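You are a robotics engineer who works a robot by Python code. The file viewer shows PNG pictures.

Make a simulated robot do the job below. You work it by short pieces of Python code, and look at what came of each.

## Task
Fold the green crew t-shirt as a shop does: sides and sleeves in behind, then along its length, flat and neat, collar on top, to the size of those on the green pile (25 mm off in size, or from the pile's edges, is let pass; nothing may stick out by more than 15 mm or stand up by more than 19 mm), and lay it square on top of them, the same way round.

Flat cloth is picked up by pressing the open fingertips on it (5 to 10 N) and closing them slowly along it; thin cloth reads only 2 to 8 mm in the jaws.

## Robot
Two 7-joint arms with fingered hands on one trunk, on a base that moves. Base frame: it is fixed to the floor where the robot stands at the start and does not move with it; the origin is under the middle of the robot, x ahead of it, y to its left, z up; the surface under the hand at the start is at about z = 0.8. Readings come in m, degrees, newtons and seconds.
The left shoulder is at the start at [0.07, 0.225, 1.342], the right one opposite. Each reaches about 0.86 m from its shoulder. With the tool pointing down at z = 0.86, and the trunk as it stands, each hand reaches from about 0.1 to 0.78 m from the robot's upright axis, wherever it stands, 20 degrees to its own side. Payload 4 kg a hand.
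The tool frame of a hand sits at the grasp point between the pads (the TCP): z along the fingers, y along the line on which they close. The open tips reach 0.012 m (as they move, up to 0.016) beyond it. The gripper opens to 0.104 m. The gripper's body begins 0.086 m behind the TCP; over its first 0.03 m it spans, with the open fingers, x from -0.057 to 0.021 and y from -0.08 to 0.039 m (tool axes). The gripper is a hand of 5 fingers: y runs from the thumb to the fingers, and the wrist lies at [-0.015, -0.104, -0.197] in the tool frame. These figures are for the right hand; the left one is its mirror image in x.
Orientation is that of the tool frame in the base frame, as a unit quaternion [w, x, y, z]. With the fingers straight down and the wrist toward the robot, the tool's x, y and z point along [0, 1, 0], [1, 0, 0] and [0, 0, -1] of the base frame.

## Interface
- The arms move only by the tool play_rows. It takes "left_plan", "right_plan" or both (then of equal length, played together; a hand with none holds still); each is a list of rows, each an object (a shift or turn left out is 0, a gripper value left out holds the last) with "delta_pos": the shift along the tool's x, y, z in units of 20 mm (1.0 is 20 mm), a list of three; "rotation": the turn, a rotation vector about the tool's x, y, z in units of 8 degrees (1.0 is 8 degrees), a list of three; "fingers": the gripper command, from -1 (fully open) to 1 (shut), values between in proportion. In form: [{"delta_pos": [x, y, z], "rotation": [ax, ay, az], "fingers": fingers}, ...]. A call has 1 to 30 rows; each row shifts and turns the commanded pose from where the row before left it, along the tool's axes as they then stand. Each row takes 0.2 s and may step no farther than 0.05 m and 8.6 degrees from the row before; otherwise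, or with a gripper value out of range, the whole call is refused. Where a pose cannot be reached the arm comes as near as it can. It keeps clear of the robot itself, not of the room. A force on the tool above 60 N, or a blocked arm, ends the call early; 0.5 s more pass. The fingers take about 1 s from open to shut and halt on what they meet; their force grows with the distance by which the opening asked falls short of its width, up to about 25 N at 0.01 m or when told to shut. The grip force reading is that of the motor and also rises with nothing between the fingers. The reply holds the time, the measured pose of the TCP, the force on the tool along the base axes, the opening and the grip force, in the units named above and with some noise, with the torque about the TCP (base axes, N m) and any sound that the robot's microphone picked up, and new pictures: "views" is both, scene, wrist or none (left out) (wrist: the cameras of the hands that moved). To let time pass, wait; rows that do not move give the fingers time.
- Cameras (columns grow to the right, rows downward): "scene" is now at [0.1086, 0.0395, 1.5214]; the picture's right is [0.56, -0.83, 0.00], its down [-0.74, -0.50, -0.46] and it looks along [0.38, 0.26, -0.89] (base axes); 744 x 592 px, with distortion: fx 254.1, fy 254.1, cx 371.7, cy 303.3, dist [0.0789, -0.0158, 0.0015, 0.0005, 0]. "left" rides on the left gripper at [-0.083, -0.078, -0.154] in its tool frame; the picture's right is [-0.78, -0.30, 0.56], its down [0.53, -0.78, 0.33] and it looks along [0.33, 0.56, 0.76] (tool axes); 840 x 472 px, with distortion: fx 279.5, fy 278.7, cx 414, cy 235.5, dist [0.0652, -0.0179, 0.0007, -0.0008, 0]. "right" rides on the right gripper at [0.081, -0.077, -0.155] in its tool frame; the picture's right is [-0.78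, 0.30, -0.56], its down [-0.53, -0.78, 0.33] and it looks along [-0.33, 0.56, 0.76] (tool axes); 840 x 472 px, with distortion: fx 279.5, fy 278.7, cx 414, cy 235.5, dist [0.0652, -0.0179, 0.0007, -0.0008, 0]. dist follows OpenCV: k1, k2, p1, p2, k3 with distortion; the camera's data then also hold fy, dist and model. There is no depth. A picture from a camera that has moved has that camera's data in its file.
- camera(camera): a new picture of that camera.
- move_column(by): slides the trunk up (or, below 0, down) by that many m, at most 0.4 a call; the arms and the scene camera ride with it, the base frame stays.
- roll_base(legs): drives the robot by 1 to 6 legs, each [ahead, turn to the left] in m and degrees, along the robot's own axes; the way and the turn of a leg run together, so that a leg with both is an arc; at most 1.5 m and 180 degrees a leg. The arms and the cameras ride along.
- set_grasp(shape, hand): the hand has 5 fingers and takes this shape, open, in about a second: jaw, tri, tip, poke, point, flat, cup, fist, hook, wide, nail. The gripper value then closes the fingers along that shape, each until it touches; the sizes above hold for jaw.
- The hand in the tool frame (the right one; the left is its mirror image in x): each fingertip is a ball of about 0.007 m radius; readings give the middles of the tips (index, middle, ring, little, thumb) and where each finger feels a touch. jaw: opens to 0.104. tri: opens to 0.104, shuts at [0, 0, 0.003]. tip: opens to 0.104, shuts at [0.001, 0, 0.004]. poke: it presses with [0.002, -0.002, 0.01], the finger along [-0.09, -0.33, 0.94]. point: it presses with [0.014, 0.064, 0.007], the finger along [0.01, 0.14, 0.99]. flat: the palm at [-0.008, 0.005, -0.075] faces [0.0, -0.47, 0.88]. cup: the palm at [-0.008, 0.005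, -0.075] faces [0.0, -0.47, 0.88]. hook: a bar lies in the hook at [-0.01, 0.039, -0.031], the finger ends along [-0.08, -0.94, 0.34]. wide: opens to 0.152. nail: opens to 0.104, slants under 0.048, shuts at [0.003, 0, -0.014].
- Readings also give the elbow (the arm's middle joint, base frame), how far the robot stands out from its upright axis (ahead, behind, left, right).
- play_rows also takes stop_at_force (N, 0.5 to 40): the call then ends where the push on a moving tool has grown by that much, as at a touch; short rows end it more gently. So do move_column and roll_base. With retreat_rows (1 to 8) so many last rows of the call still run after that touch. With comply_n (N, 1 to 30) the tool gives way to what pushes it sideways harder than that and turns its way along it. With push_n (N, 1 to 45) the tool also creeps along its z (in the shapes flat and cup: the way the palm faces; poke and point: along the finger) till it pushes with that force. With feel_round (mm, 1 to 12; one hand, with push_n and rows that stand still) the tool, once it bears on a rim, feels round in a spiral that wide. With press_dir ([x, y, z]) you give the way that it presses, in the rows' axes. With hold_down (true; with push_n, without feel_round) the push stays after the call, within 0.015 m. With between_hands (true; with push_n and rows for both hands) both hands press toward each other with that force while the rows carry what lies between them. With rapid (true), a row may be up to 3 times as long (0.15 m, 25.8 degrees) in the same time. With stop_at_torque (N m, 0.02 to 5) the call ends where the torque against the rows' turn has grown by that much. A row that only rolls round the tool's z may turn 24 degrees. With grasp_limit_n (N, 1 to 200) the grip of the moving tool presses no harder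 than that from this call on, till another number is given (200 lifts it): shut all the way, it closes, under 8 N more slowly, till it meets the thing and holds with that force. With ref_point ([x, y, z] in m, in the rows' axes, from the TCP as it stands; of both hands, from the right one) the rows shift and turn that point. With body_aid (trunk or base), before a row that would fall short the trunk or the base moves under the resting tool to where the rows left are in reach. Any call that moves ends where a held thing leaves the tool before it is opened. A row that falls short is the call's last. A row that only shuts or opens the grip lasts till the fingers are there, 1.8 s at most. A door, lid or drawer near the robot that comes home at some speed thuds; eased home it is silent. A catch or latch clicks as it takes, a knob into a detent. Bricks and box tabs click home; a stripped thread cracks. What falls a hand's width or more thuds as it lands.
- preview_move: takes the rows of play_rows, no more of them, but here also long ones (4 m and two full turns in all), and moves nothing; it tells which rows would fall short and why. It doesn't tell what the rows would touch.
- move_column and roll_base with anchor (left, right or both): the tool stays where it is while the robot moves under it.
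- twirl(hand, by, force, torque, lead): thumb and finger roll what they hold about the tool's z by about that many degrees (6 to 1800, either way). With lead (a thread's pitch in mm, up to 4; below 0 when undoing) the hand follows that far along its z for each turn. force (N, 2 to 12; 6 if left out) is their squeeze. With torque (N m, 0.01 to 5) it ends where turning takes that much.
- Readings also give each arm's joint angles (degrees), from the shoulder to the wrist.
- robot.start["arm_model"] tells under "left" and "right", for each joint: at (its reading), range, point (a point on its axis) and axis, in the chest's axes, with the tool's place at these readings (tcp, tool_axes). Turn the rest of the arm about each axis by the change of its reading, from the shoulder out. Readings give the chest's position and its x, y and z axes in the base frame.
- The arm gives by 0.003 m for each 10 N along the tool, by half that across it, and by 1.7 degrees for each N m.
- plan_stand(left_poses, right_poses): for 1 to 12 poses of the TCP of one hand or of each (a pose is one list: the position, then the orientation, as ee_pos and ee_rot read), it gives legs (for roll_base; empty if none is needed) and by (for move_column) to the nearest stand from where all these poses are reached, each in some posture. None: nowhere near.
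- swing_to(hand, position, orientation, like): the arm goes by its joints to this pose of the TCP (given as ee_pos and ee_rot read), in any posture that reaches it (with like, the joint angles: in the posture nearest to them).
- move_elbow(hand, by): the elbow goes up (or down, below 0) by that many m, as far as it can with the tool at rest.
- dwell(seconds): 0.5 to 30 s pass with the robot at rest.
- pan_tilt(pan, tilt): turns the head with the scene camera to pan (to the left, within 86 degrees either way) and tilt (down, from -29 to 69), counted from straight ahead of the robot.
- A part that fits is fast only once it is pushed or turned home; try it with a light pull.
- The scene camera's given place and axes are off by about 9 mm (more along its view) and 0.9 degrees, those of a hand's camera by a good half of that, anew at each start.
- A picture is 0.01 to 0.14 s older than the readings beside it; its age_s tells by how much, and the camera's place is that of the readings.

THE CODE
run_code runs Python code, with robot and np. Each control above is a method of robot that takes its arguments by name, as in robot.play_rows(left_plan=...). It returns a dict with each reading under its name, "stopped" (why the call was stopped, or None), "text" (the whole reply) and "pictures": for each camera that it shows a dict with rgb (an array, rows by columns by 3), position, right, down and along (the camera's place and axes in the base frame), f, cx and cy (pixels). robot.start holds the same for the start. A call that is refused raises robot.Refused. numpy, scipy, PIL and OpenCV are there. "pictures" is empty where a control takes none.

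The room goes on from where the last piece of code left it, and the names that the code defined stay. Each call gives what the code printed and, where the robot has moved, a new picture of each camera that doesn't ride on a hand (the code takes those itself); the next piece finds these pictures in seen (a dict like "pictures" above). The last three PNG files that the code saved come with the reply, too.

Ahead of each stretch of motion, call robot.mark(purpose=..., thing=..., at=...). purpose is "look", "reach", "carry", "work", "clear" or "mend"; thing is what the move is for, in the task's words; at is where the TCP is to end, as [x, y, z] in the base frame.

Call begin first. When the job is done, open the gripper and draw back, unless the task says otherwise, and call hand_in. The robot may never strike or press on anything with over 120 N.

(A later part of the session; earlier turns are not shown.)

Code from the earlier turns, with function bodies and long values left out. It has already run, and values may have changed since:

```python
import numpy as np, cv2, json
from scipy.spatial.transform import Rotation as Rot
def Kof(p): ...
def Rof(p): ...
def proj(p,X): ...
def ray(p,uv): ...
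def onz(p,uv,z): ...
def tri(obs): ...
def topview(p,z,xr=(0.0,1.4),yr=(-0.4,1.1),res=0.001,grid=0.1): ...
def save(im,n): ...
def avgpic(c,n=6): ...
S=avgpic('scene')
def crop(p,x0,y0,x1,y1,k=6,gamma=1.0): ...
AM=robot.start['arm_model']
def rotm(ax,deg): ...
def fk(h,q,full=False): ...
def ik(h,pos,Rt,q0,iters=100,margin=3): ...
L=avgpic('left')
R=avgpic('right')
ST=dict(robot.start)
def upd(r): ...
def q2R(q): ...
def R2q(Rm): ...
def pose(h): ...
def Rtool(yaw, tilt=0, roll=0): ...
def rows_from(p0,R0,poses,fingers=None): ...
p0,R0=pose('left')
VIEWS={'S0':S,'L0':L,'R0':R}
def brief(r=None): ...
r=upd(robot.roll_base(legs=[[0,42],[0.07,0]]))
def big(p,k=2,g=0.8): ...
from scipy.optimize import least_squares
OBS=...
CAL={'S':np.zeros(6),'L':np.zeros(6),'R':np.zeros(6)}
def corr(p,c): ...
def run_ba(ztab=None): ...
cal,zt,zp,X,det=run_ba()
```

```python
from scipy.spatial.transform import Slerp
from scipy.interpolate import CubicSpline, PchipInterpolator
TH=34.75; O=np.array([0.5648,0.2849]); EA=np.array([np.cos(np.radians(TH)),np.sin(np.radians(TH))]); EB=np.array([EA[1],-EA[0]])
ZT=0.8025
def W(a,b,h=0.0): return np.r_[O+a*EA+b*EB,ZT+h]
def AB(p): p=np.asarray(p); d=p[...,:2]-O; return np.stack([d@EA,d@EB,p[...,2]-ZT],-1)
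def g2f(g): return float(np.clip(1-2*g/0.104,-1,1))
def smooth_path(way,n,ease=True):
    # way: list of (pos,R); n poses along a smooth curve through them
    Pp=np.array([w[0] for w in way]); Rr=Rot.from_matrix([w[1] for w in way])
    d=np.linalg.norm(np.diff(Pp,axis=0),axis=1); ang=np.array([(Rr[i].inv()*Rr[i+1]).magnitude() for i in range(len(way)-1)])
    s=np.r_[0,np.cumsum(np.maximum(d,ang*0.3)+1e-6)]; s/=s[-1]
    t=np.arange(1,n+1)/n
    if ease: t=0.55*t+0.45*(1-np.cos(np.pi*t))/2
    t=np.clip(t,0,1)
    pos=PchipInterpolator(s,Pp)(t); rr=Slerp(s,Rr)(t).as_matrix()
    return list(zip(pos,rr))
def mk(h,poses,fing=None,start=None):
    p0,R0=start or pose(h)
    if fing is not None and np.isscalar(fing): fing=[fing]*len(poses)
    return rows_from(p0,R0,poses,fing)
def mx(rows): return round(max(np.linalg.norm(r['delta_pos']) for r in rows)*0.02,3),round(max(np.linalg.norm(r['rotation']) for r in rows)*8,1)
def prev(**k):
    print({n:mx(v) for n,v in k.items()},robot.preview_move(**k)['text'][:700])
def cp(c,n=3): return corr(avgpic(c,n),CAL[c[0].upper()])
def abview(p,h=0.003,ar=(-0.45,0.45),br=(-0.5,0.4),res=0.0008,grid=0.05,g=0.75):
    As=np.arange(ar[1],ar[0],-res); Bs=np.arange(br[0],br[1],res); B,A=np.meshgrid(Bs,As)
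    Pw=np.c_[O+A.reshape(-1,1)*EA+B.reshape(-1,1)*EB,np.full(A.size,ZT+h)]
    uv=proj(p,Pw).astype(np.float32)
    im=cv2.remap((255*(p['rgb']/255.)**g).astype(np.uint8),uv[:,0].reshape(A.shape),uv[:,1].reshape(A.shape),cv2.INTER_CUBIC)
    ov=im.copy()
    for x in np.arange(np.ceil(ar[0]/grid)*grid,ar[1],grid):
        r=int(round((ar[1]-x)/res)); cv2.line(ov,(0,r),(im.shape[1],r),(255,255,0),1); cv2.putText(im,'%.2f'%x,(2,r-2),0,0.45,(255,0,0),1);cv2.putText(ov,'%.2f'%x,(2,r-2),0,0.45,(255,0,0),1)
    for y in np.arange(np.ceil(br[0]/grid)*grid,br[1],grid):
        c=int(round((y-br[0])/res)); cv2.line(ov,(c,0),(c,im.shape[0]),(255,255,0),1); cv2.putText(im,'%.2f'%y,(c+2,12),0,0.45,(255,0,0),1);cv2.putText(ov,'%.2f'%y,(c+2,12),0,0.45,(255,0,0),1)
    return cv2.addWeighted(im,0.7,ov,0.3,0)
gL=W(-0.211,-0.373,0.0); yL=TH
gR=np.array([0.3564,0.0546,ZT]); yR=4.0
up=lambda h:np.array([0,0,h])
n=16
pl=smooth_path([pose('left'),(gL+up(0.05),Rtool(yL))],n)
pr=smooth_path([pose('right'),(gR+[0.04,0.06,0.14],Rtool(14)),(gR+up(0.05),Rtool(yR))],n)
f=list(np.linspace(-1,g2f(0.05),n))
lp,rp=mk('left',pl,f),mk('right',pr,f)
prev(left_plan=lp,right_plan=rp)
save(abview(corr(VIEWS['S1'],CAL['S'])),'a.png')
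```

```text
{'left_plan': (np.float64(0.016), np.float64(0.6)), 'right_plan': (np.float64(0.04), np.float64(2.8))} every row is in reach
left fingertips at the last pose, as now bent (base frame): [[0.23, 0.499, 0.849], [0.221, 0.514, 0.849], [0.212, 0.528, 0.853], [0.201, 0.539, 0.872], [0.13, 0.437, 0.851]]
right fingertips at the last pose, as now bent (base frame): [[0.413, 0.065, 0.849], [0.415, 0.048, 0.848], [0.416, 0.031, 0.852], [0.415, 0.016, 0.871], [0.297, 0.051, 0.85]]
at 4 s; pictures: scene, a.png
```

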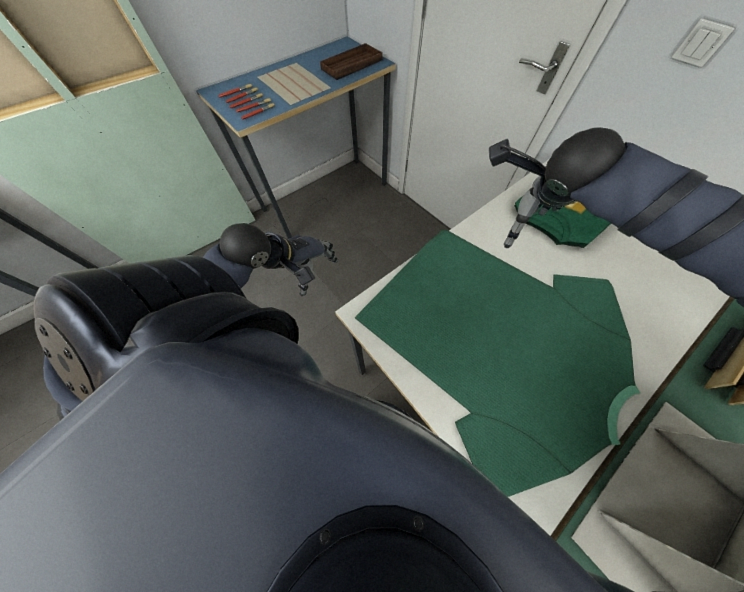

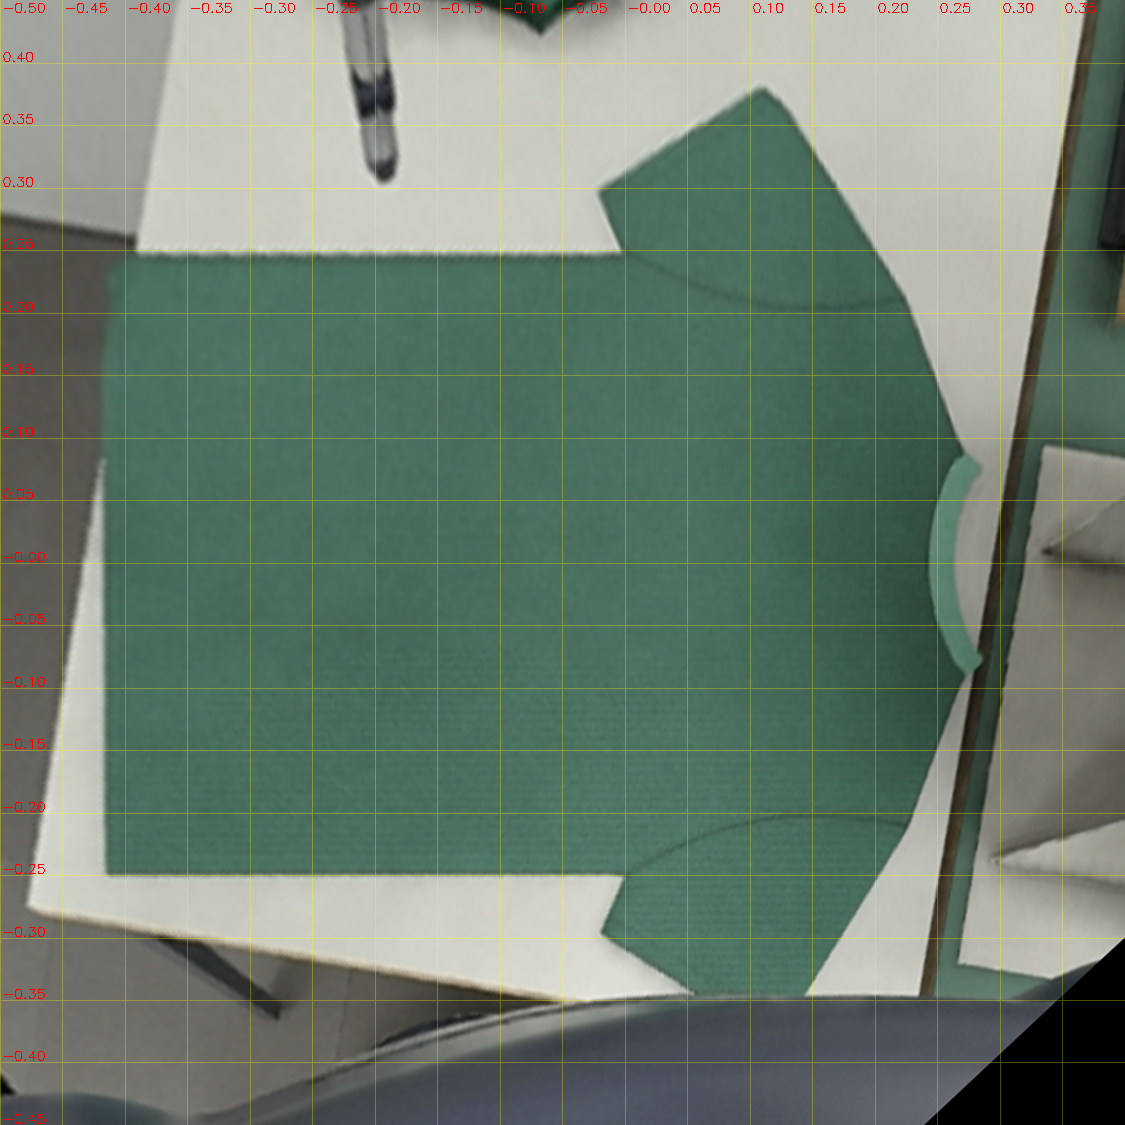

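```python
robot.mark(purpose='reach',thing='green crew t-shirt, near hem corner and near sleeve',at=[float(x) for x in gR+up(0.012)])
r=upd(robot.play_rows(left_plan=lp,right_plan=rp)); brief(r)
print(r['left_fingertips'],r['right_fingertips'])
VIEWS['L2']=avgpic('left');VIEWS['R2']=avgpic('right');VIEWS['S2']=avgpic('scene')
def tipsW(h):
    p,Rm=pose(h); return p+np.array(ST[h+'_fingertips'])@Rm.T
def overlay(p,pts,k=2,g=0.8,col=(255,0,0)):
    im=big(p,k,g).copy()
    for u in proj(p,pts): cv2.circle(im,tuple(int(round(x)) for x in (u+0.5)*k-0.5),3,col,-1)
    return im
for h,v,fn in(('left','L2','a.png'),('right','R2','b.png')):
    t=tipsW(h); t2=t.copy(); t2[:,2]=ZT+0.002
    save(overlay(corr(VIEWS[v],CAL[v[0]]),np.r_[t,t2,[X[k] for k in('near_hem','tNL','near_low','near_tip','near_pit','near_sh','tNR','col_n','col_f')]]),fn)
```

```text
t 7.2 stopped None base [0.0553, 0.0444, 41.8] chest [0.054, 0.0482, 1.3424]
left [0.1783 0.4705 0.8525] F [0.4, 0.6, 0.8] gap 0.0501 grip 0.1 q [-22.1, 18.7, -5.8, 119.5, 9.9, -58.2, 8.3]
right [0.3557 0.0547 0.8525] F [0.9, -0.5, 2.9] gap 0.0493 grip 0.1 q [37.9, 41.7, -117.8, 129.2, -3.6, -108.6, 144.0]
[[-0.0059, 0.0341, 0.0044], [0.0111, 0.0334, 0.0037], [0.0269, 0.0327, -0.0011], [0.0428, 0.0354, -0.0116], [-0.0002, -0.0323, 0.002]] [[0.0054, 0.0318, 0.004], [-0.0104, 0.0324, 0.0045], [-0.0267, 0.0326, -0.0002], [-0.0428, 0.0341, -0.0123], [0.0007, -0.0317, 0.0028]]
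at 7 s; pictures: scene, a.png, b.png
```

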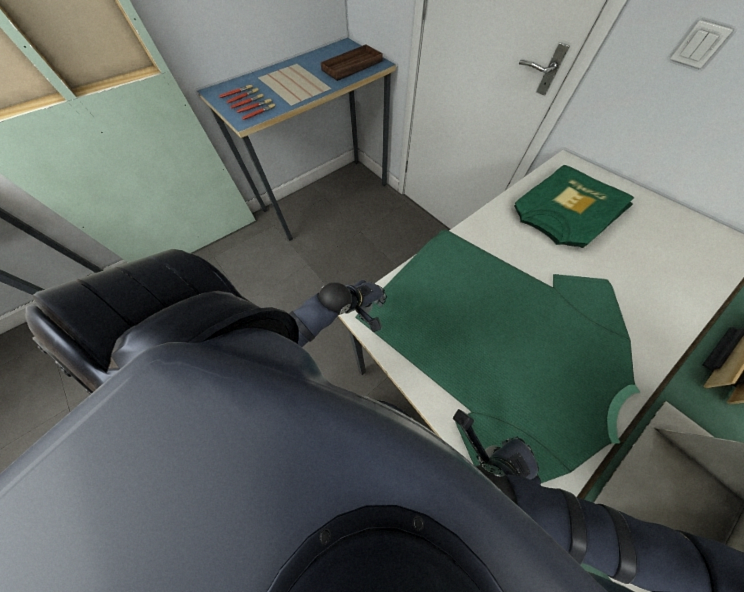

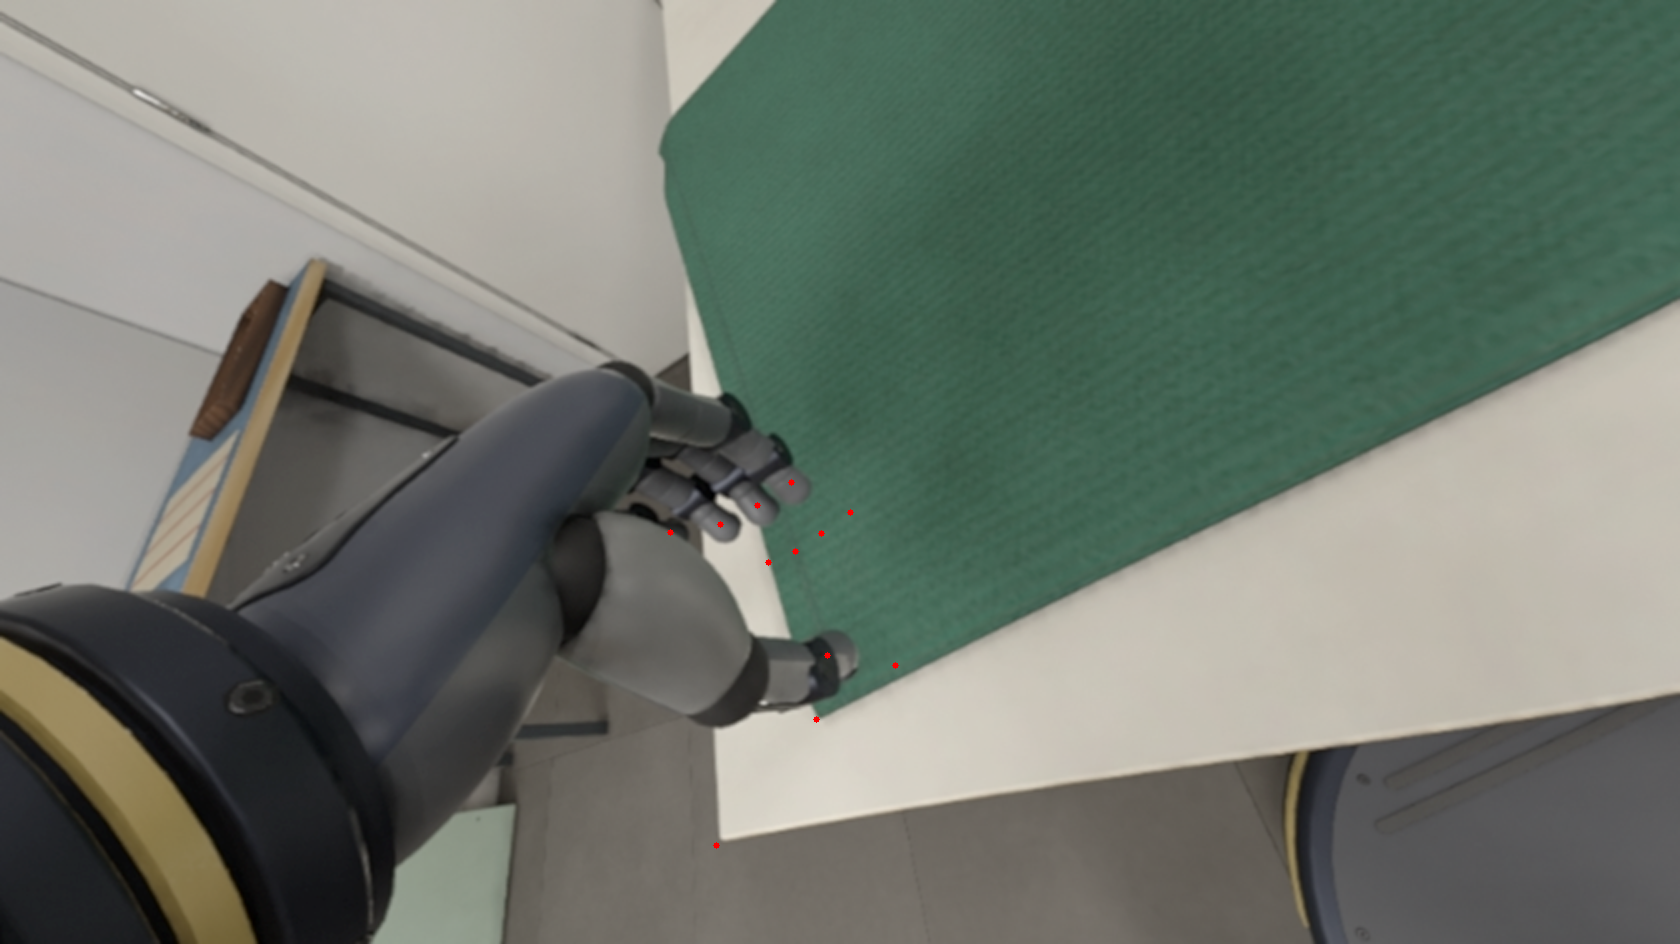

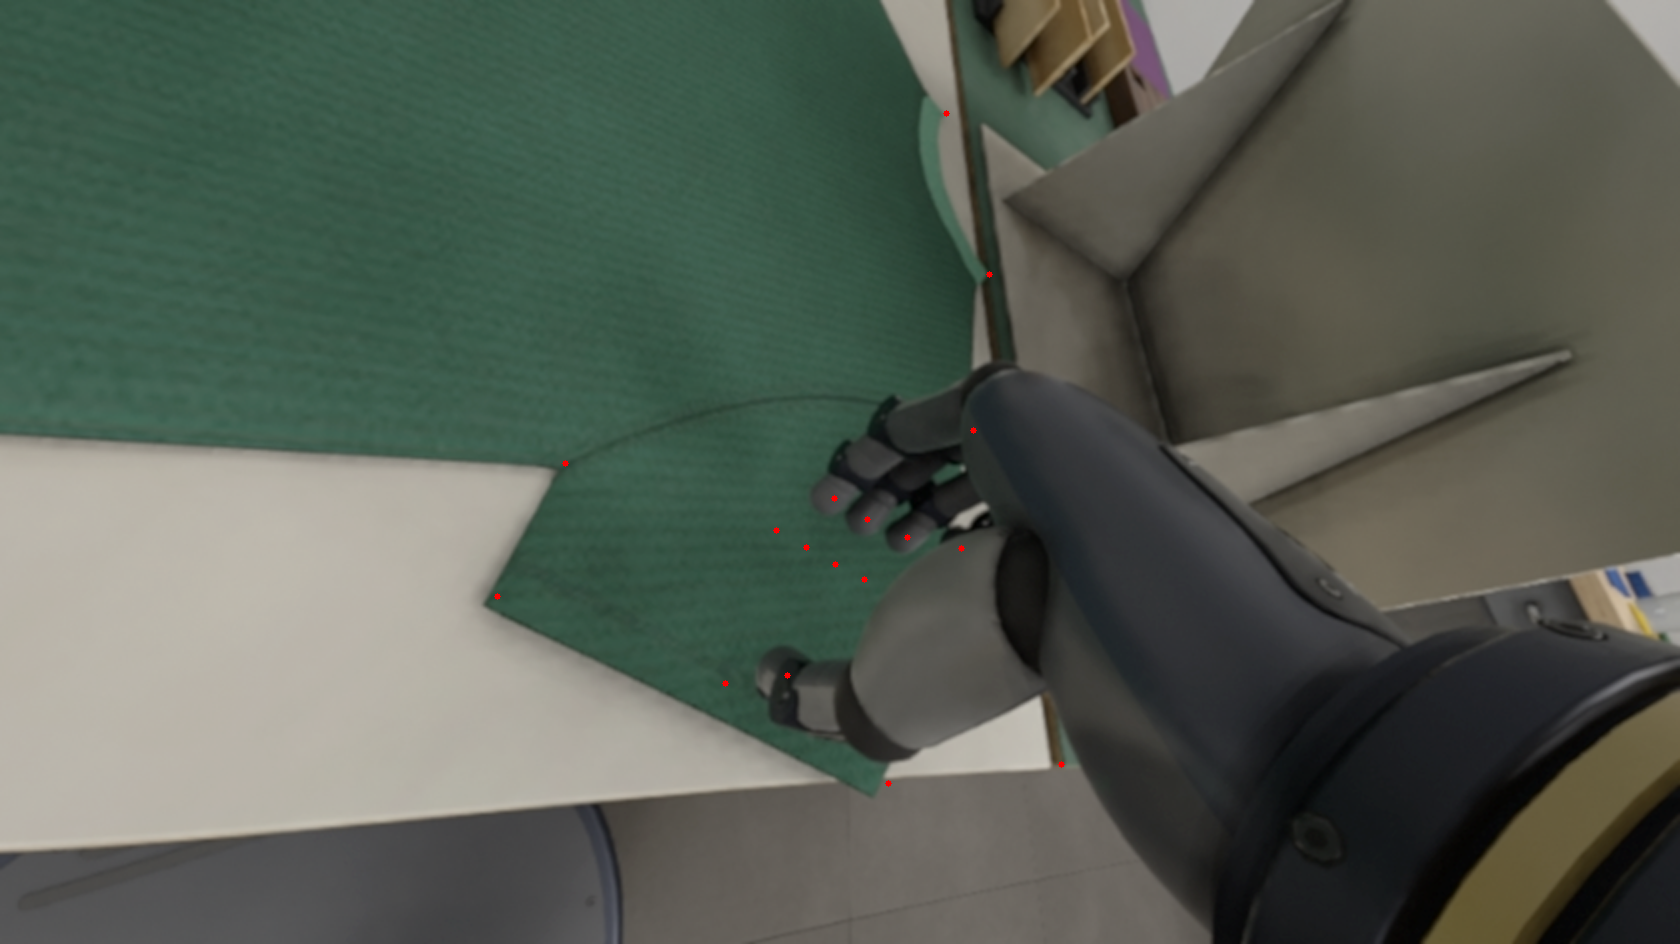

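```python
OBS['L2']=dict(near_hem=(818,716),tNL=(721,839),cross=(672,118))
OBS['R2']=dict(near_low=(484,603),near_pit=(556,469),near_tip=(876,797),tNR=(1051,767),col_f=(945,113),col_n=(988,275))
OBS['S0'].pop('pCL');OBS['S0'].pop('near_sh')
cal,zt,zp,X,det=run_ba()
CAL.update(cal)
for k in cal: print(k,np.round(cal[k][:3]*1000,1),np.round(np.degrees(cal[k][3:]),2))
print(zt,zp);print(det)
for n in X: print(n,np.round(X[n],4),np.round(AB(X[n]),4))
def V(v): return corr(VIEWS[v],CAL[v[0]])
def T2(**o): 
    x,e=tri([(V(v),np.array(u)/2-0.25) for v,u in o.items()]); return np.round(x,3),np.round(AB(x),3),e
print('g1tip',T2(S0=(975,526),R0=(678,487),S1=(1310,860),R2=(1005,200)))
print('g2top',T2(S0=(1106,603),R0=(899,835),R2=(1570,353)))
print('g1rear',T2(S0=(1085,535),R0=(836,507),R2=(1126,281)))
print('topfar',T2(S0=(1086,432),R0=(868,246)))
print(ST['right_elbow'],AB(ST['right_elbow']))
save(crop(V('S0'),470,190,600,390,6,0.8),'a.png')
```

```text
S [  2.3   2.3 -21.1] [ 0.4  -0.98  0.53]
L [ 8.6  3.1 -3.1] [-0.22  0.13  0.01]
R [ 3.1 -1.9  7.3] [-0.03 -0.38  0.14]
0.7975065090723594 0.833920017195122
{'S0': {'near_pit': [1.7, 0.2], 'pCR': [1.7, -0.3], 'xblue': [-1.7, -0.1], 'col_n': [1.5, -0.4]}, 'S1': {}, 'L0': {'far_sh': [2.0, -1.7]}, 'R0': {}, 'L1': {}, 'R1': {'tFL': [2.0, 0.0]}, 'L2': {}, 'R2': {}}
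col_f [0.7965 0.0932 0.7998] [ 0.0811  0.2895 -0.0027]
col_n [0.668  0.0032 0.7998] [-0.0758  0.2903 -0.0027]
cross [0.5494 0.7489 0.7996] [ 0.2518 -0.3901 -0.0029]
far_low [0.8014 0.4713 0.8001] [ 0.3006 -0.0183 -0.0024]
far_pit [0.7734 0.4273 0.7992] [ 0.2526  0.0019 -0.0033]
far_sh [0.8729 0.2215 0.7989] [ 0.217   0.2277 -0.0036]
far_tip [0.947  0.4093 0.7997] [ 0.3849  0.1157 -0.0028]
near_hem [0.1261 0.4838 0.7997] [-0.2471 -0.4134 -0.0028]
near_low [0.3137 0.1316 0.7996] [-0.2937 -0.0172 -0.0029]
near_pit [0.3616 0.1419 0.7996] [-0.2485  0.0017 -0.0029]
near_sh [ 0.5237 -0.0228  0.7996] [-0.2091  0.2294 -0.0029]
near_tip [ 0.3216 -0.0285  0.7995] [-0.3785  0.1189 -0.003 ]
pCL [0.8051 0.717  0.8339] [ 0.4437 -0.218   0.0314]
pCR [0.8625 0.5589 0.8359] [ 0.4008 -0.0555  0.0334]
pFL [1.0926 0.9198 0.8325] [ 0.7956 -0.2208  0.03  ]
pFR [1.2132 0.6843 0.8334] [0.7604 0.0414 0.0309]
pSL [0.8119 0.778  0.8342] [ 0.4841 -0.2643  0.0317]
pSR [0.9389 0.5394 0.8338] [0.4525 0.0041 0.0313]
tFL [1.1999 1.0529 0.7975] [ 0.9595 -0.269  -0.005 ]
tNL [0.07   0.5214 0.7974] [-0.2718 -0.4764 -0.0051]
tNR [ 0.3754 -0.1278  0.7974] [-0.3908  0.2311 -0.0051]
xblue [0.7219 2.0288 0.8029] [ 1.1231e+00 -1.3433e+00  4.0000e-04]
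xdoor [0.8058 1.9043 0.0094] [ 1.121  -1.1932 -0.7931]
xfarhem [0.5241 0.7597 0.7983] [ 0.2372 -0.4133 -0.0042]
xhandle [1.0337 1.3519 1.0111] [ 0.9934 -0.6094  0.2086]
xleg [0.6527 1.9744 0.0735] [ 1.0352 -1.3381 -0.729 ]
xlegNL [0.1146 0.4851 0.0271] [-0.2558 -0.4211 -0.7754]
g1tip (array([0.768, 0.013, 0.802]), array([ 0.012,  0.339, -0.001]), [array([-0.2,  0.5]), array([-0. ,  0.5]), array([ 1.1, -0.7]), array([-0.1,  0.2])])
g2top (array([ 0.563, -0.145,  1.003]), array([-0.246,  0.352,  0.201]), [array([ 0.7, -0.4]), array([-0.9,  1.1]), array([-1.3,  0.1])])
g1rear (array([ 0.846, -0.145,  0.801]), array([-0.014,  0.513, -0.001]), [array([0.1, 0.5]), array([ 0.1, -0.2]), array([ 0. , -0.7])])
topfar (array([ 0.914, -0.022,  0.977]), array([0.112, 0.451, 0.174]), [array([ -1. , -16.5]), array([-2., 31.])])
[0.506, -0.126, 1.133] [-0.28252451  0.30409892  0.3305    ]
at 7 s; pictures: a.png
```

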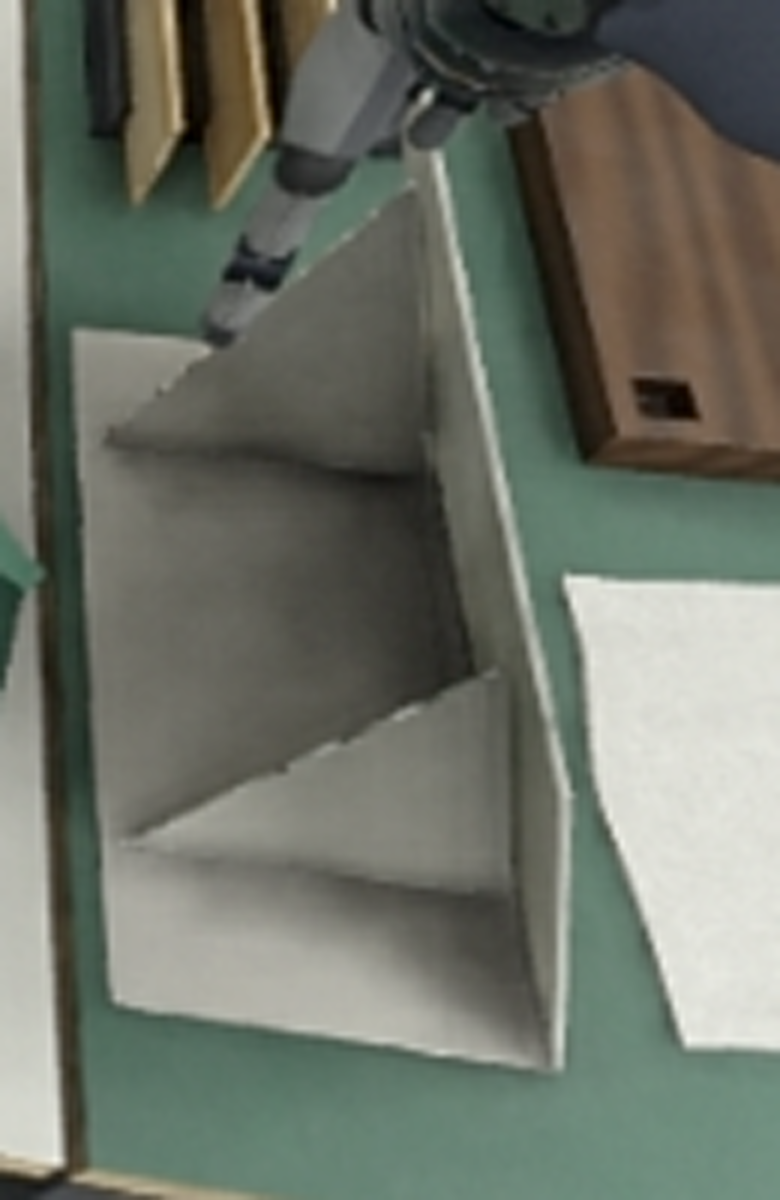

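```python
TU=25.2; EU=np.array([np.cos(np.radians(TU)),np.sin(np.radians(TU))]); EV=np.array([-EU[1],EU[0]])
def UV(p): p=np.asarray(p); return np.stack([p[...,:2]@EU,p[...,:2]@EV,p[...,2]],-1)
def WU(u,v,z): return np.r_[u*EU+v*EV,z]
p1=np.array([0.846,-0.145,0.801]);p2=np.array([0.563,-0.145,1.003]); nrm=np.cross(np.r_[EU,0],p2-p1); nrm/=np.linalg.norm(nrm)
def onplane(p,uv): d=ray(p,uv)[0]; return p['position']+d*((p1-p['position'])@nrm)/(d@nrm)
for v,uv in(('S0',(564.5,322.5)),('S0',(563,368)),('R0',(434,123)),('S0',(543,216))):
    x=onplane(V(v),uv); print(np.round(x,3),np.round(UV(x),3),np.round(AB(x),3))
def chestT(st=ST): return np.array(st['chest position']),np.array(st['chest axes']).T
def armpts(h,q=None,ch=None):
    c,Rc=ch or chestT(); pos,Rt,pts,axs=fk(h,ST[h+'_joint angles'] if q is None else q,True)
    return c+np.r_[pts,[pos]]@Rc.T
print(np.round(UV(armpts('right')),3))
d=cv2.absdiff(VIEWS['S1']['rgb'],VIEWS['S2']['rgb'])
save(np.hstack([crop(V('S1'),560,330,744,592,4),crop(V('S2'),560,330,744,592,4)]),'a.png')
```

```text
[ 0.408 -0.123  1.147] [ 0.317 -0.285  1.147] [-0.361  0.246  0.345]
[ 0.516 -0.275  0.839] [ 0.35  -0.469  0.839] [-0.359  0.432  0.037]
[0.811 0.03  1.091] [ 0.747 -0.318  1.091] [0.057 0.35  0.289]
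[ 0.612 -0.022  1.155] [ 0.544 -0.281  1.155] [-0.136  0.279  0.352]
[[ 0.181 -0.108  1.342]
 [ 0.201 -0.175  1.342]
 [ 0.263 -0.225  1.284]
 [ 0.405 -0.33   1.133]
 [ 0.357 -0.249  1.094]
 [ 0.242 -0.079  1.049]
 [ 0.273 -0.091  1.006]
 [ 0.345 -0.102  0.853]]
at 7 s; pictures: a.png
```

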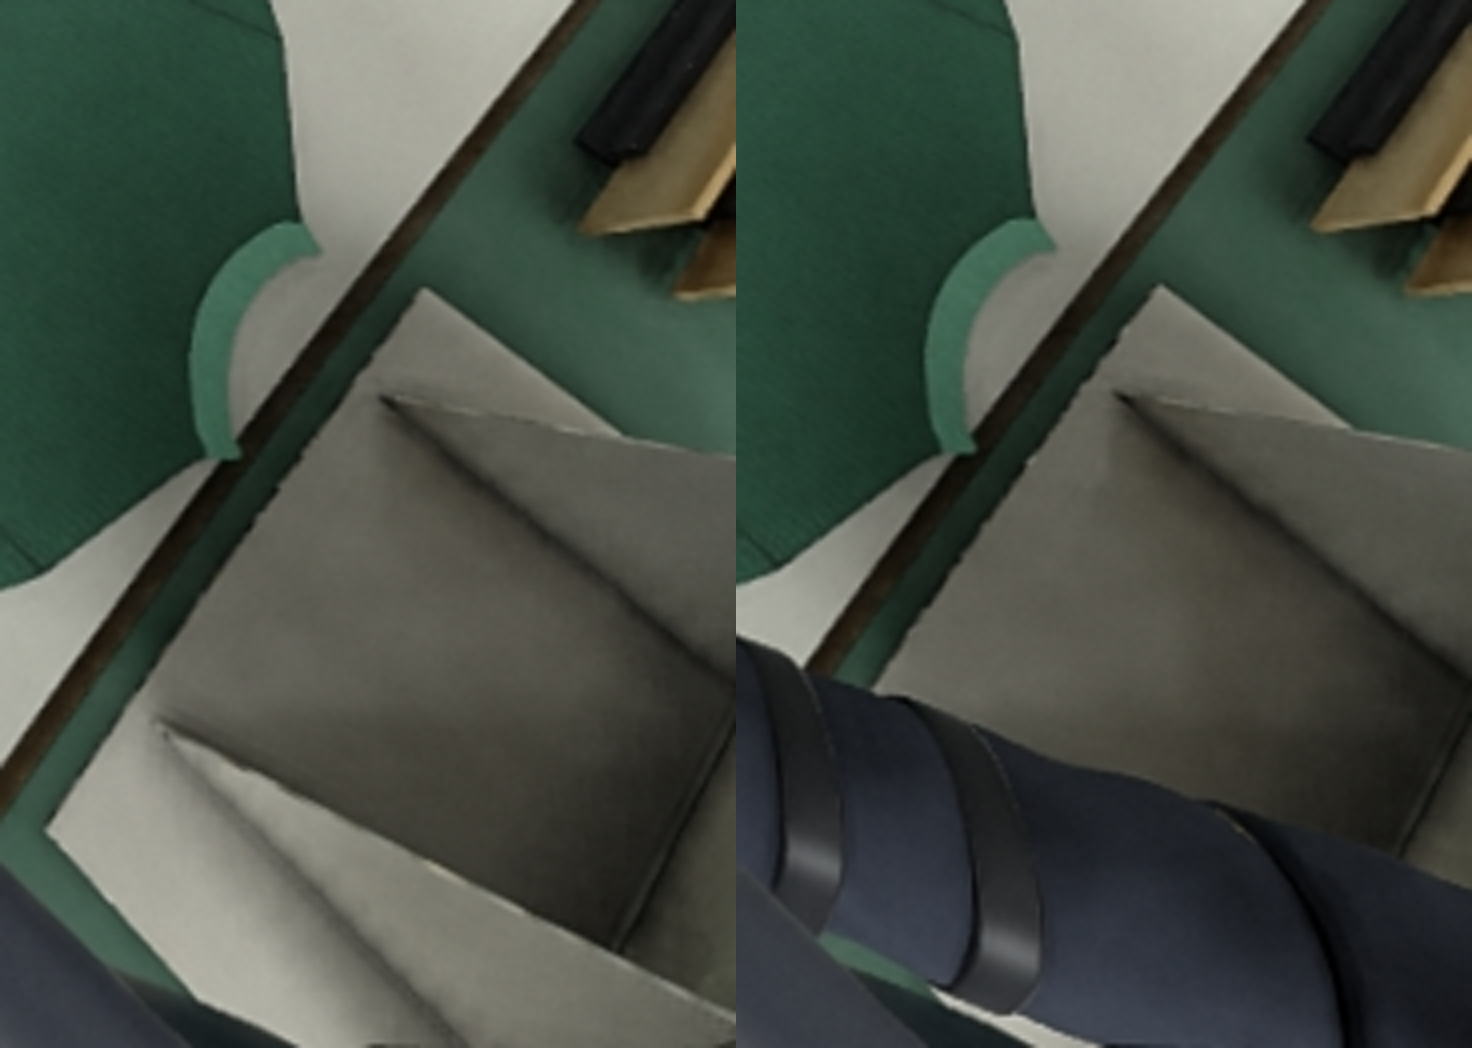

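```python
def onu(p,uv,u): d=ray(p,uv)[0]; n=np.r_[EU,0]; return p['position']+d*(u-p['position']@n)/(d@n)
for uv in((488.5,356.5),(482.5,245),(563,368)): print(np.round(UV(onz(V('S0'),uv,0.802)[0]),3))
print('near top',np.round(UV(onu(V('S0'),(564.5,322.5),0.368)),3))
print('far top',np.round(UV(onu(V('R0'),(434,123),0.78)),3))
for uv in((600,315),(700,301),(800,283)): print('near edge R2',np.round(UV(onu(V('R2'),uv,0.368)),3))
for uv in((610,30),(625,5)): print('far edge R2',np.round(UV(onu(V('R2'),uv,0.78)),3))
save(crop(V('R2'),500,0,840,330,4,0.6),'a.png')
```

```text
[ 0.364 -0.3    0.802]
[ 0.781 -0.303  0.802]
[ 0.363 -0.493  0.802]
near top [ 0.368 -0.349  1.054]
far top [ 0.78  -0.342  1.064]
near edge R2 [ 0.368 -0.473  0.793]
near edge R2 [ 0.368 -0.442  0.909]
near edge R2 [ 0.368 -0.406  0.981]
far edge R2 [ 0.78  -0.417  0.935]
far edge R2 [ 0.78  -0.399  0.962]
at 7 s; pictures: a.png
```

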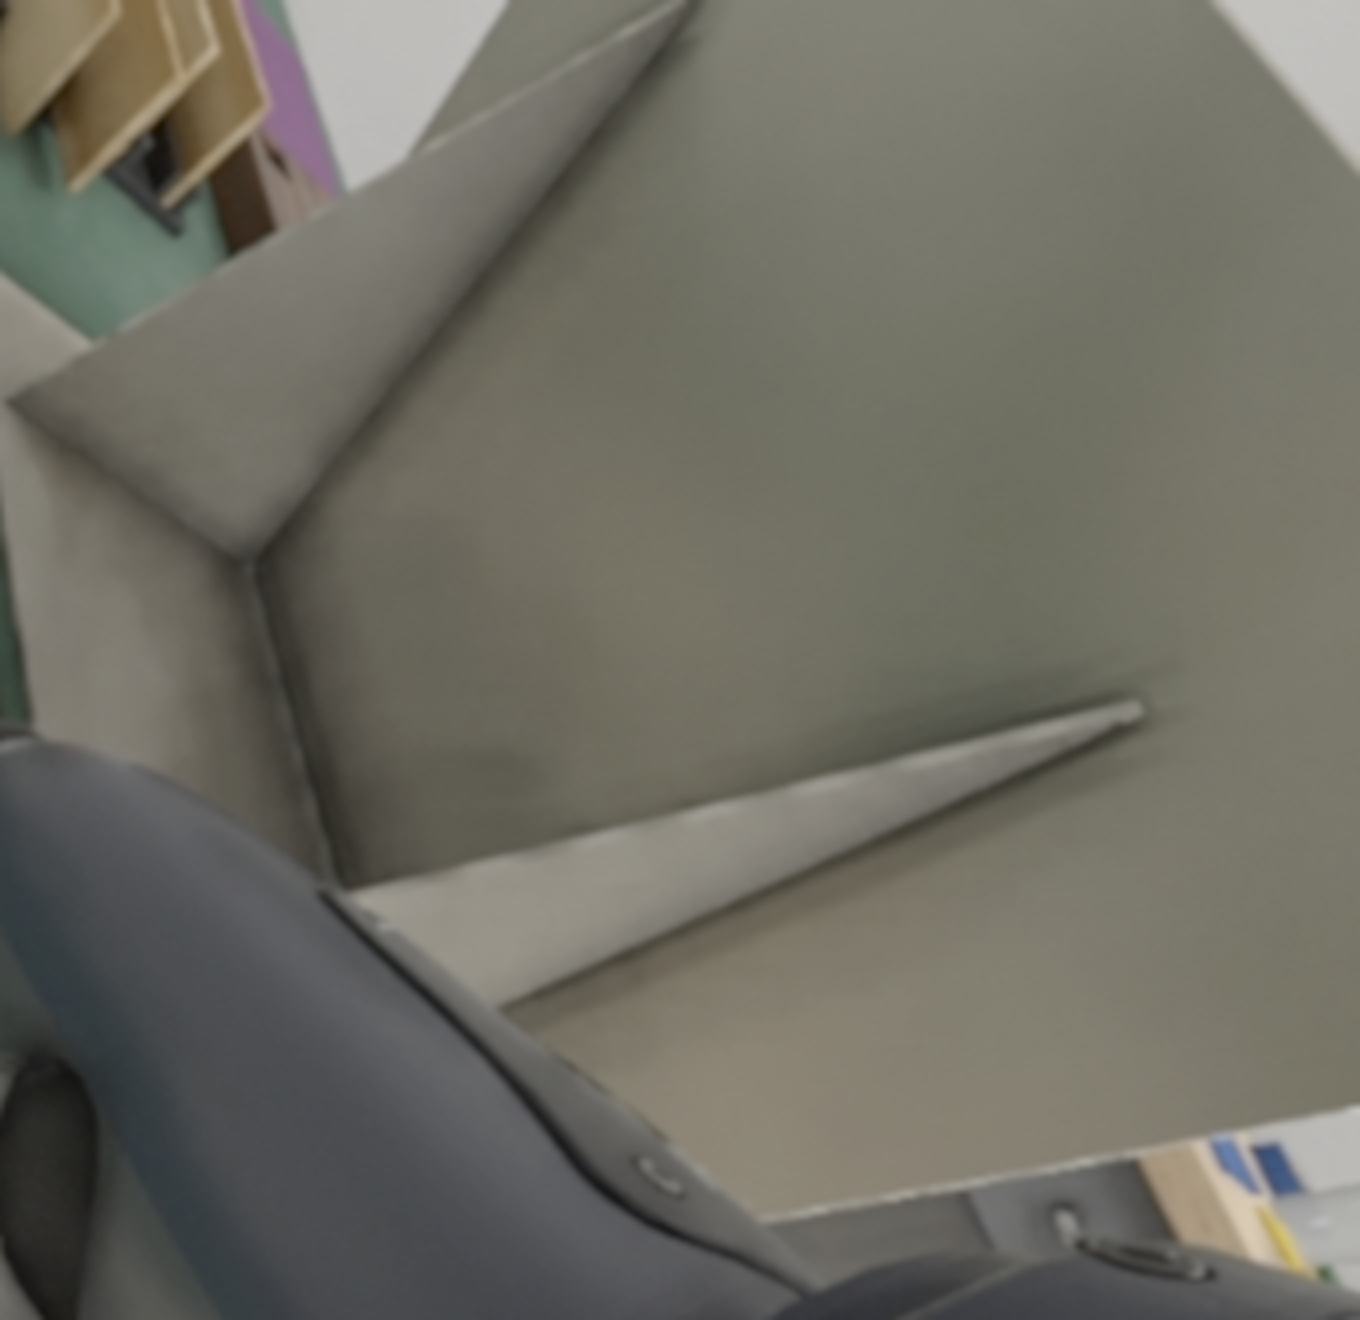

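```python
def ikw(h,pos,Rt,q0,ch=None):
    c,Rc=ch or chestT(); return ik(h,Rc.T@(np.array(pos)-c),Rc.T@Rt,q0)
def follow(h,poses,q0=None,ch=None):
    q=np.array(ST[h+'_joint angles'] if q0 is None else q0,float); out=[]
    for p,Rm in poses:
        q,e=ikw(h,p,Rm,q,ch); out.append((q,e))
    return out
print(np.round(follow('right',pr,AM['right']['at'])[-1][0],1),ST['right_joint angles'])
print(np.round(follow('left',pl,AM['left']['at'])[-1][0],1),ST['left_joint angles'])
PAN=np.array([WU(u,-0.492+s*0.147,0.8+s*0.26) for u in np.linspace(0.365,0.78,22) for s in np.linspace(0,1,16)])
def clear(h,q,ch=None):
    A=armpts(h,q,ch); seg=np.concatenate([np.linspace(A[i],A[j],12) for i,j in((1,3),(3,5),(5,7))])
    return np.linalg.norm(seg[:,None]-PAN[None],axis=2).min()
print('now',clear('right',ST['right_joint angles']))
# swivel family
def swivel(h,q,ch=None,step=4,n=30,sgn=1):
    q=np.array(q,float); p,Rm=fk(h,q); out=[]; last=None
    for i in range(n):
        pp,Rc,pts,axs=fk(h,q,True); J=np.vstack([np.cross(axs,pp-pts).T,axs.T]); nv=np.linalg.svd(J)[2][-1]
        if last is None: nv*=sgn*np.sign(nv[2])
        elif nv@last<0: nv=-nv
        last=nv; q,e=ik(h,p,Rm,q+nv*step,margin=0); out.append(q.copy())
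    return out
for sgn in (1,-1):
  for q in swivel('right',ST['right_joint angles'],step=14,n=16 if sgn>0 else 4,sgn=sgn):
    print(np.round(q),np.round(UV(armpts('right',q)[3]),3),round(clear('right',q),3))
```

```text
[  38.1   41.7 -117.8  129.2   -3.1 -108.4  144.1] [37.9, 41.7, -117.8, 129.2, -3.6, -108.6, 144.0]
[-21.   25.6 -10.6 119.3   9.4 -56.5  16.6] [-22.1, 18.7, -5.8, 119.5, 9.9, -58.2, 8.3]
now 0.07457802944220378
[  30.   44. -109.  129.   -8. -108.  137.] [ 0.378 -0.348  1.123] 0.061
[  23.   46. -101.  129.  -13. -107.  131.] [ 0.351 -0.362  1.115] 0.055
[  15.   46.  -92.  129.  -17. -105.  125.] [ 0.323 -0.373  1.107] 0.065
[   7.   46.  -83.  129.  -20. -104.  119.] [ 0.294 -0.381  1.101] 0.084
[  -1.   45.  -74.  129.  -24. -101.  114.] [ 0.263 -0.385  1.095] 0.109
[ -9.  43. -66. 129. -28. -98. 108.] [ 0.23  -0.387  1.09 ] 0.136
[-17.  40. -57. 129. -31. -95. 102.] [ 0.195 -0.384  1.086] 0.164
[-24.  36. -49. 129. -34. -91.  96.] [ 0.157 -0.376  1.083] 0.192
[-30.  30. -42. 129. -37. -87.  90.] [ 0.118 -0.362  1.082] 0.22
[-35.  24. -35. 129. -40. -81.  83.] [ 0.08  -0.342  1.084] 0.245
[-40.  17. -29. 129. -42. -76.  76.] [ 0.043 -0.314  1.088] 0.266
[-44.   9. -23. 129. -44. -69.  69.] [ 0.01  -0.28   1.094] 0.282
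[-47.   1. -18. 129. -45. -63.  62.] [-0.018 -0.241  1.103] 0.284
[-49.  -7. -13. 129. -45. -56.  55.] [-0.037 -0.199  1.114] 0.284
[-51. -15.  -9. 129. -44. -50.  47.] [-0.049 -0.155  1.127] 0.284
[-52. -23.  -5. 129. -41. -45.  38.] [-0.053 -0.115  1.14 ] 0.284
[  45.   38. -126.  129.    1. -109.  151.] [ 0.429 -0.308  1.144] 0.092
[  51.   34. -133.  129.    7. -108.  158.] [ 0.452 -0.281  1.156] 0.115
[  57.   29. -140.  129.   12. -107.  166.] [ 0.472 -0.25   1.169] 0.144
[  61.   25. -145.  129.   16. -106.  172.] [ 0.484 -0.223  1.179] 0.17
at 7 s; pictures: none, as the robot has not moved
```

```python
ZT=0.798
O=np.array([0.5675,0.2846]); TH=34.75
def Rfold(yaw0,yaw1,s,tilt_end,axis_deg=TH):
    # yaw blends, then a tilt about the fold line (positive: fingers point toward +a)
    ax=np.r_[np.sin(np.radians(axis_deg)),-np.cos(np.radians(axis_deg)),0]
    return rotm(ax,tilt_end*s)@Rtool(yaw0+(yaw1-yaw0)*s)
def fold_path(p0,af,yaw0,yaw1,tilt_end,n,h_end,short=0.004,ph1=180,lift=0.0):
    a0,b0,h0=AB(p0); sg=np.sign(af-a0); d=abs(af-a0); out=[]
    for i in range(1,n+1):
        t=i/n; t=0.6*t+0.4*(1-np.cos(np.pi*t))/2; ph=np.radians(ph1)*t; s=ph/np.pi
        rr=d*(1-0.10*np.sin(2*ph)**2-0.04*np.sin(ph)**2)-short*s
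        a=af-sg*rr*np.cos(ph); h=h0*(1-s)+h_end*s+(rr-0.008+lift)*np.sin(ph)
        out.append((W(a,b0,h),Rfold(yaw0,yaw1,s,tilt_end)))
    return out
qs=swivel('right',ST['right_joint angles'],step=14,n=3,sgn=-1)
for q0 in [ST['right_joint angles']]+qs[1:]:
    g=np.array([0.381,0.0565,ZT+0.012])
    path=[(np.r_[0.356,0.0547,0.83],Rtool(4)),(np.r_[0.356,0.0547,0.81],Rtool(4)),(g,Rtool(4))]+fold_path(g,-0.1325,4,65,-25,20,0.025)
    res=follow('right',path,q0)
    print([round(clear('right',q),3) for q,e in res]); print(max(e for q,e in res),np.round(res[2][0]),np.round(res[12][0]),np.round(res[-1][0]))
```

```text
[np.float64(0.07), np.float64(0.066), np.float64(0.073), np.float64(0.08), np.float64(0.089), np.float64(0.1), np.float64(0.114), np.float64(0.128), np.float64(0.143), np.float64(0.157), np.float64(0.172), np.float64(0.184), np.float64(0.192), np.float64(0.194), np.float64(0.192), np.float64(0.187), np.float64(0.183), np.float64(0.18), np.float64(0.176), np.float64(0.171), np.float64(0.165), np.float64(0.158), np.float64(0.153)]
7.355567648772337e-05 [  38.   43. -118.  121.   -3.  -99.  144.] [  75.   61. -111.  127.   35.  -66.   91.] [  65.   38. -106.   61.  103.  -38.   -3.]
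[np.float64(0.111), np.float64(0.108), np.float64(0.114), np.float64(0.12), np.float64(0.129), np.float64(0.14), np.float64(0.154), np.float64(0.168), np.float64(0.181), np.float64(0.194), np.float64(0.208), np.float64(0.219), np.float64(0.226), np.float64(0.228), np.float64(0.226), np.float64(0.223), np.float64(0.22), np.float64(0.215), np.float64(0.21), np.float64(0.199), np.float64(0.187), np.float64(0.177), np.float64(0.169)]
0.00014331489121251778 [  51.   35. -134.  121.    6.  -99.  158.] [  97.   53. -138.  127.   35.  -58.  105.] [  72.   35. -122.   61.  117.  -32.   -8.]
[np.float64(0.14), np.float64(0.137), np.float64(0.141), np.float64(0.147), np.float64(0.156), np.float64(0.167), np.float64(0.178), np.float64(0.188), np.float64(0.199), np.float64(0.209), np.float64(0.22), np.float64(0.229), np.float64(0.235), np.float64(0.236), np.float64(0.232), np.float64(0.226), np.float64(0.22), np.float64(0.215), np.float64(0.21), np.float64(0.199), np.float64(0.187), np.float64(0.177), np.float64(0.169)]
0.00013712369787038405 [  57.   30. -141.  121.   10.  -98.  165.] [ 101.   49. -144.  127.   35.  -55.  110.] [  72.   35. -122.   61.  117.  -32.   -8.]
at 7 s; pictures: none, as the robot has not moved
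```

```python
robot.mark(purpose='reach',thing='green crew t-shirt, near hem corner and near sleeve',at=[0.3556,0.0535,0.811])
r=upd(robot.move_elbow(hand='right',by=0.025)); print(r['right_elbow'],clear('right',ST['right_joint angles']))
gL=np.r_[np.array([0.1261,0.4838])+0.038*EA+0.036*EB,0.817]; gR=np.array([0.3556,0.0535,0.817])
lp=mk('left',smooth_path([pose('left'),(gL,Rtool(TH,1.8))],4)); rp=mk('right',smooth_path([pose('right'),(gR,Rtool(3.5,1.8))],4))
r=upd(robot.play_rows(left_plan=lp,right_plan=rp)); brief(r)
z=[{'delta_pos':[0,0,0]}]*5
r=upd(robot.play_rows(left_plan=z,right_plan=z,push_n=7)); print(r['text']); print(clear('right',ST['right_joint angles']))
def hands(g=0.7,k=2):
    a,b=cp('left'),cp('right'); save(big(a,k,g),'l.png'); save(big(b,k,g),'r.png'); return a,b
a,b=hands()
```

```text
[0.526, -0.069, 1.153] 0.11002729454118232
t 9.3 stopped None base [0.0553, 0.0444, 41.8] chest [0.0538, 0.0481, 1.3423]
left [0.1783 0.4758 0.8175] F [-0.3, -1.0, 1.1] gap 0.0502 grip 0.1 q [-22.8, 18.4, -6.2, 112.6, 10.1, -48.2, 6.9]
right [0.3558 0.0528 0.8173] F [-0.6, -1.4, 2.8] gap 0.0497 grip 0.1 q [42.0, 35.8, -126.4, 121.7, 0.0, -106.2, 153.4]
time_s: 10.6
left_ee_pos: [0.1787, 0.4761, 0.8135]
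left_ee_rot: [0.009, 0.466, 0.885, 0.015]
left_wrist_force: [-1.3, -0.5, 7.2]
left_mean force: [-0.66, -0.7, 4.1]
left_ft_torque: [-0.01, 0.26, -0.09]
left_finger_gap: 0.0508
left_gripper_force: 0.1
left_shape: jaw
left_fingertips: [[-0.0061, 0.0322, 0.0044], [0.0116, 0.0318, 0.0043], [0.0269, 0.0327, -0.0011], [0.0428, 0.0354, -0.0116], [-0.0003, -0.0338, 0.0024]]
left_joint angles: [-22.5, 18.3, -6.4, 111.6, 10.0, -47.7, 6.8]
left_elbow: [-0.188, 0.27, 1.045]
right_ee_pos: [0.3559, 0.0523, 0.814]
right_ee_rot: [0.009, 0.687, 0.727, 0.011]
right_wrist_force: [-0.4, -1.0, 5.4]
right_mean force: [-0.54, -1.29, 3.03]
right_ft_torque: [0.05, 0.4, 0.06]
right_finger_gap: 0.0497
right_gripper_force: 0.1
right_shape: jaw
right_fingertips: [[0.0054, 0.0318, 0.004], [-0.0104, 0.0324, 0.0045], [-0.0267, 0.0326, -0.0002], [-0.0428, 0.0341, -0.0123], [-0.0006, -0.0333, 0.0025]]
right_joint angles: [41.7, 35.8, -126.4, 121.0, -0.1, -105.6, 153.5]
right_elbow: [0.507, -0.09, 1.128]
left joints allow a turn about the tool's z of: [270.0, -30.0]
right joints allow a turn about the tool's z of: [30.0, -130.0]
trunk travel left (down, up): [-0.837, 0.103]
robot x, y, heading: [0.0553, 0.0444, 41.8]
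stands out: [0.44, 0.27, 0.39, 0.48]
chest position: [0.0535, 0.0475, 1.3424]
chest axes: [[0.7453, 0.6667, 0.0005], [-0.6667, 0.7453, 0.0002], [-0.0002, -0.0005, 1.0]]
head pan, tilt: [33.9, 62.5]
0.0826987508367239
at 11 s; pictures: scene, l.png, r.png
```

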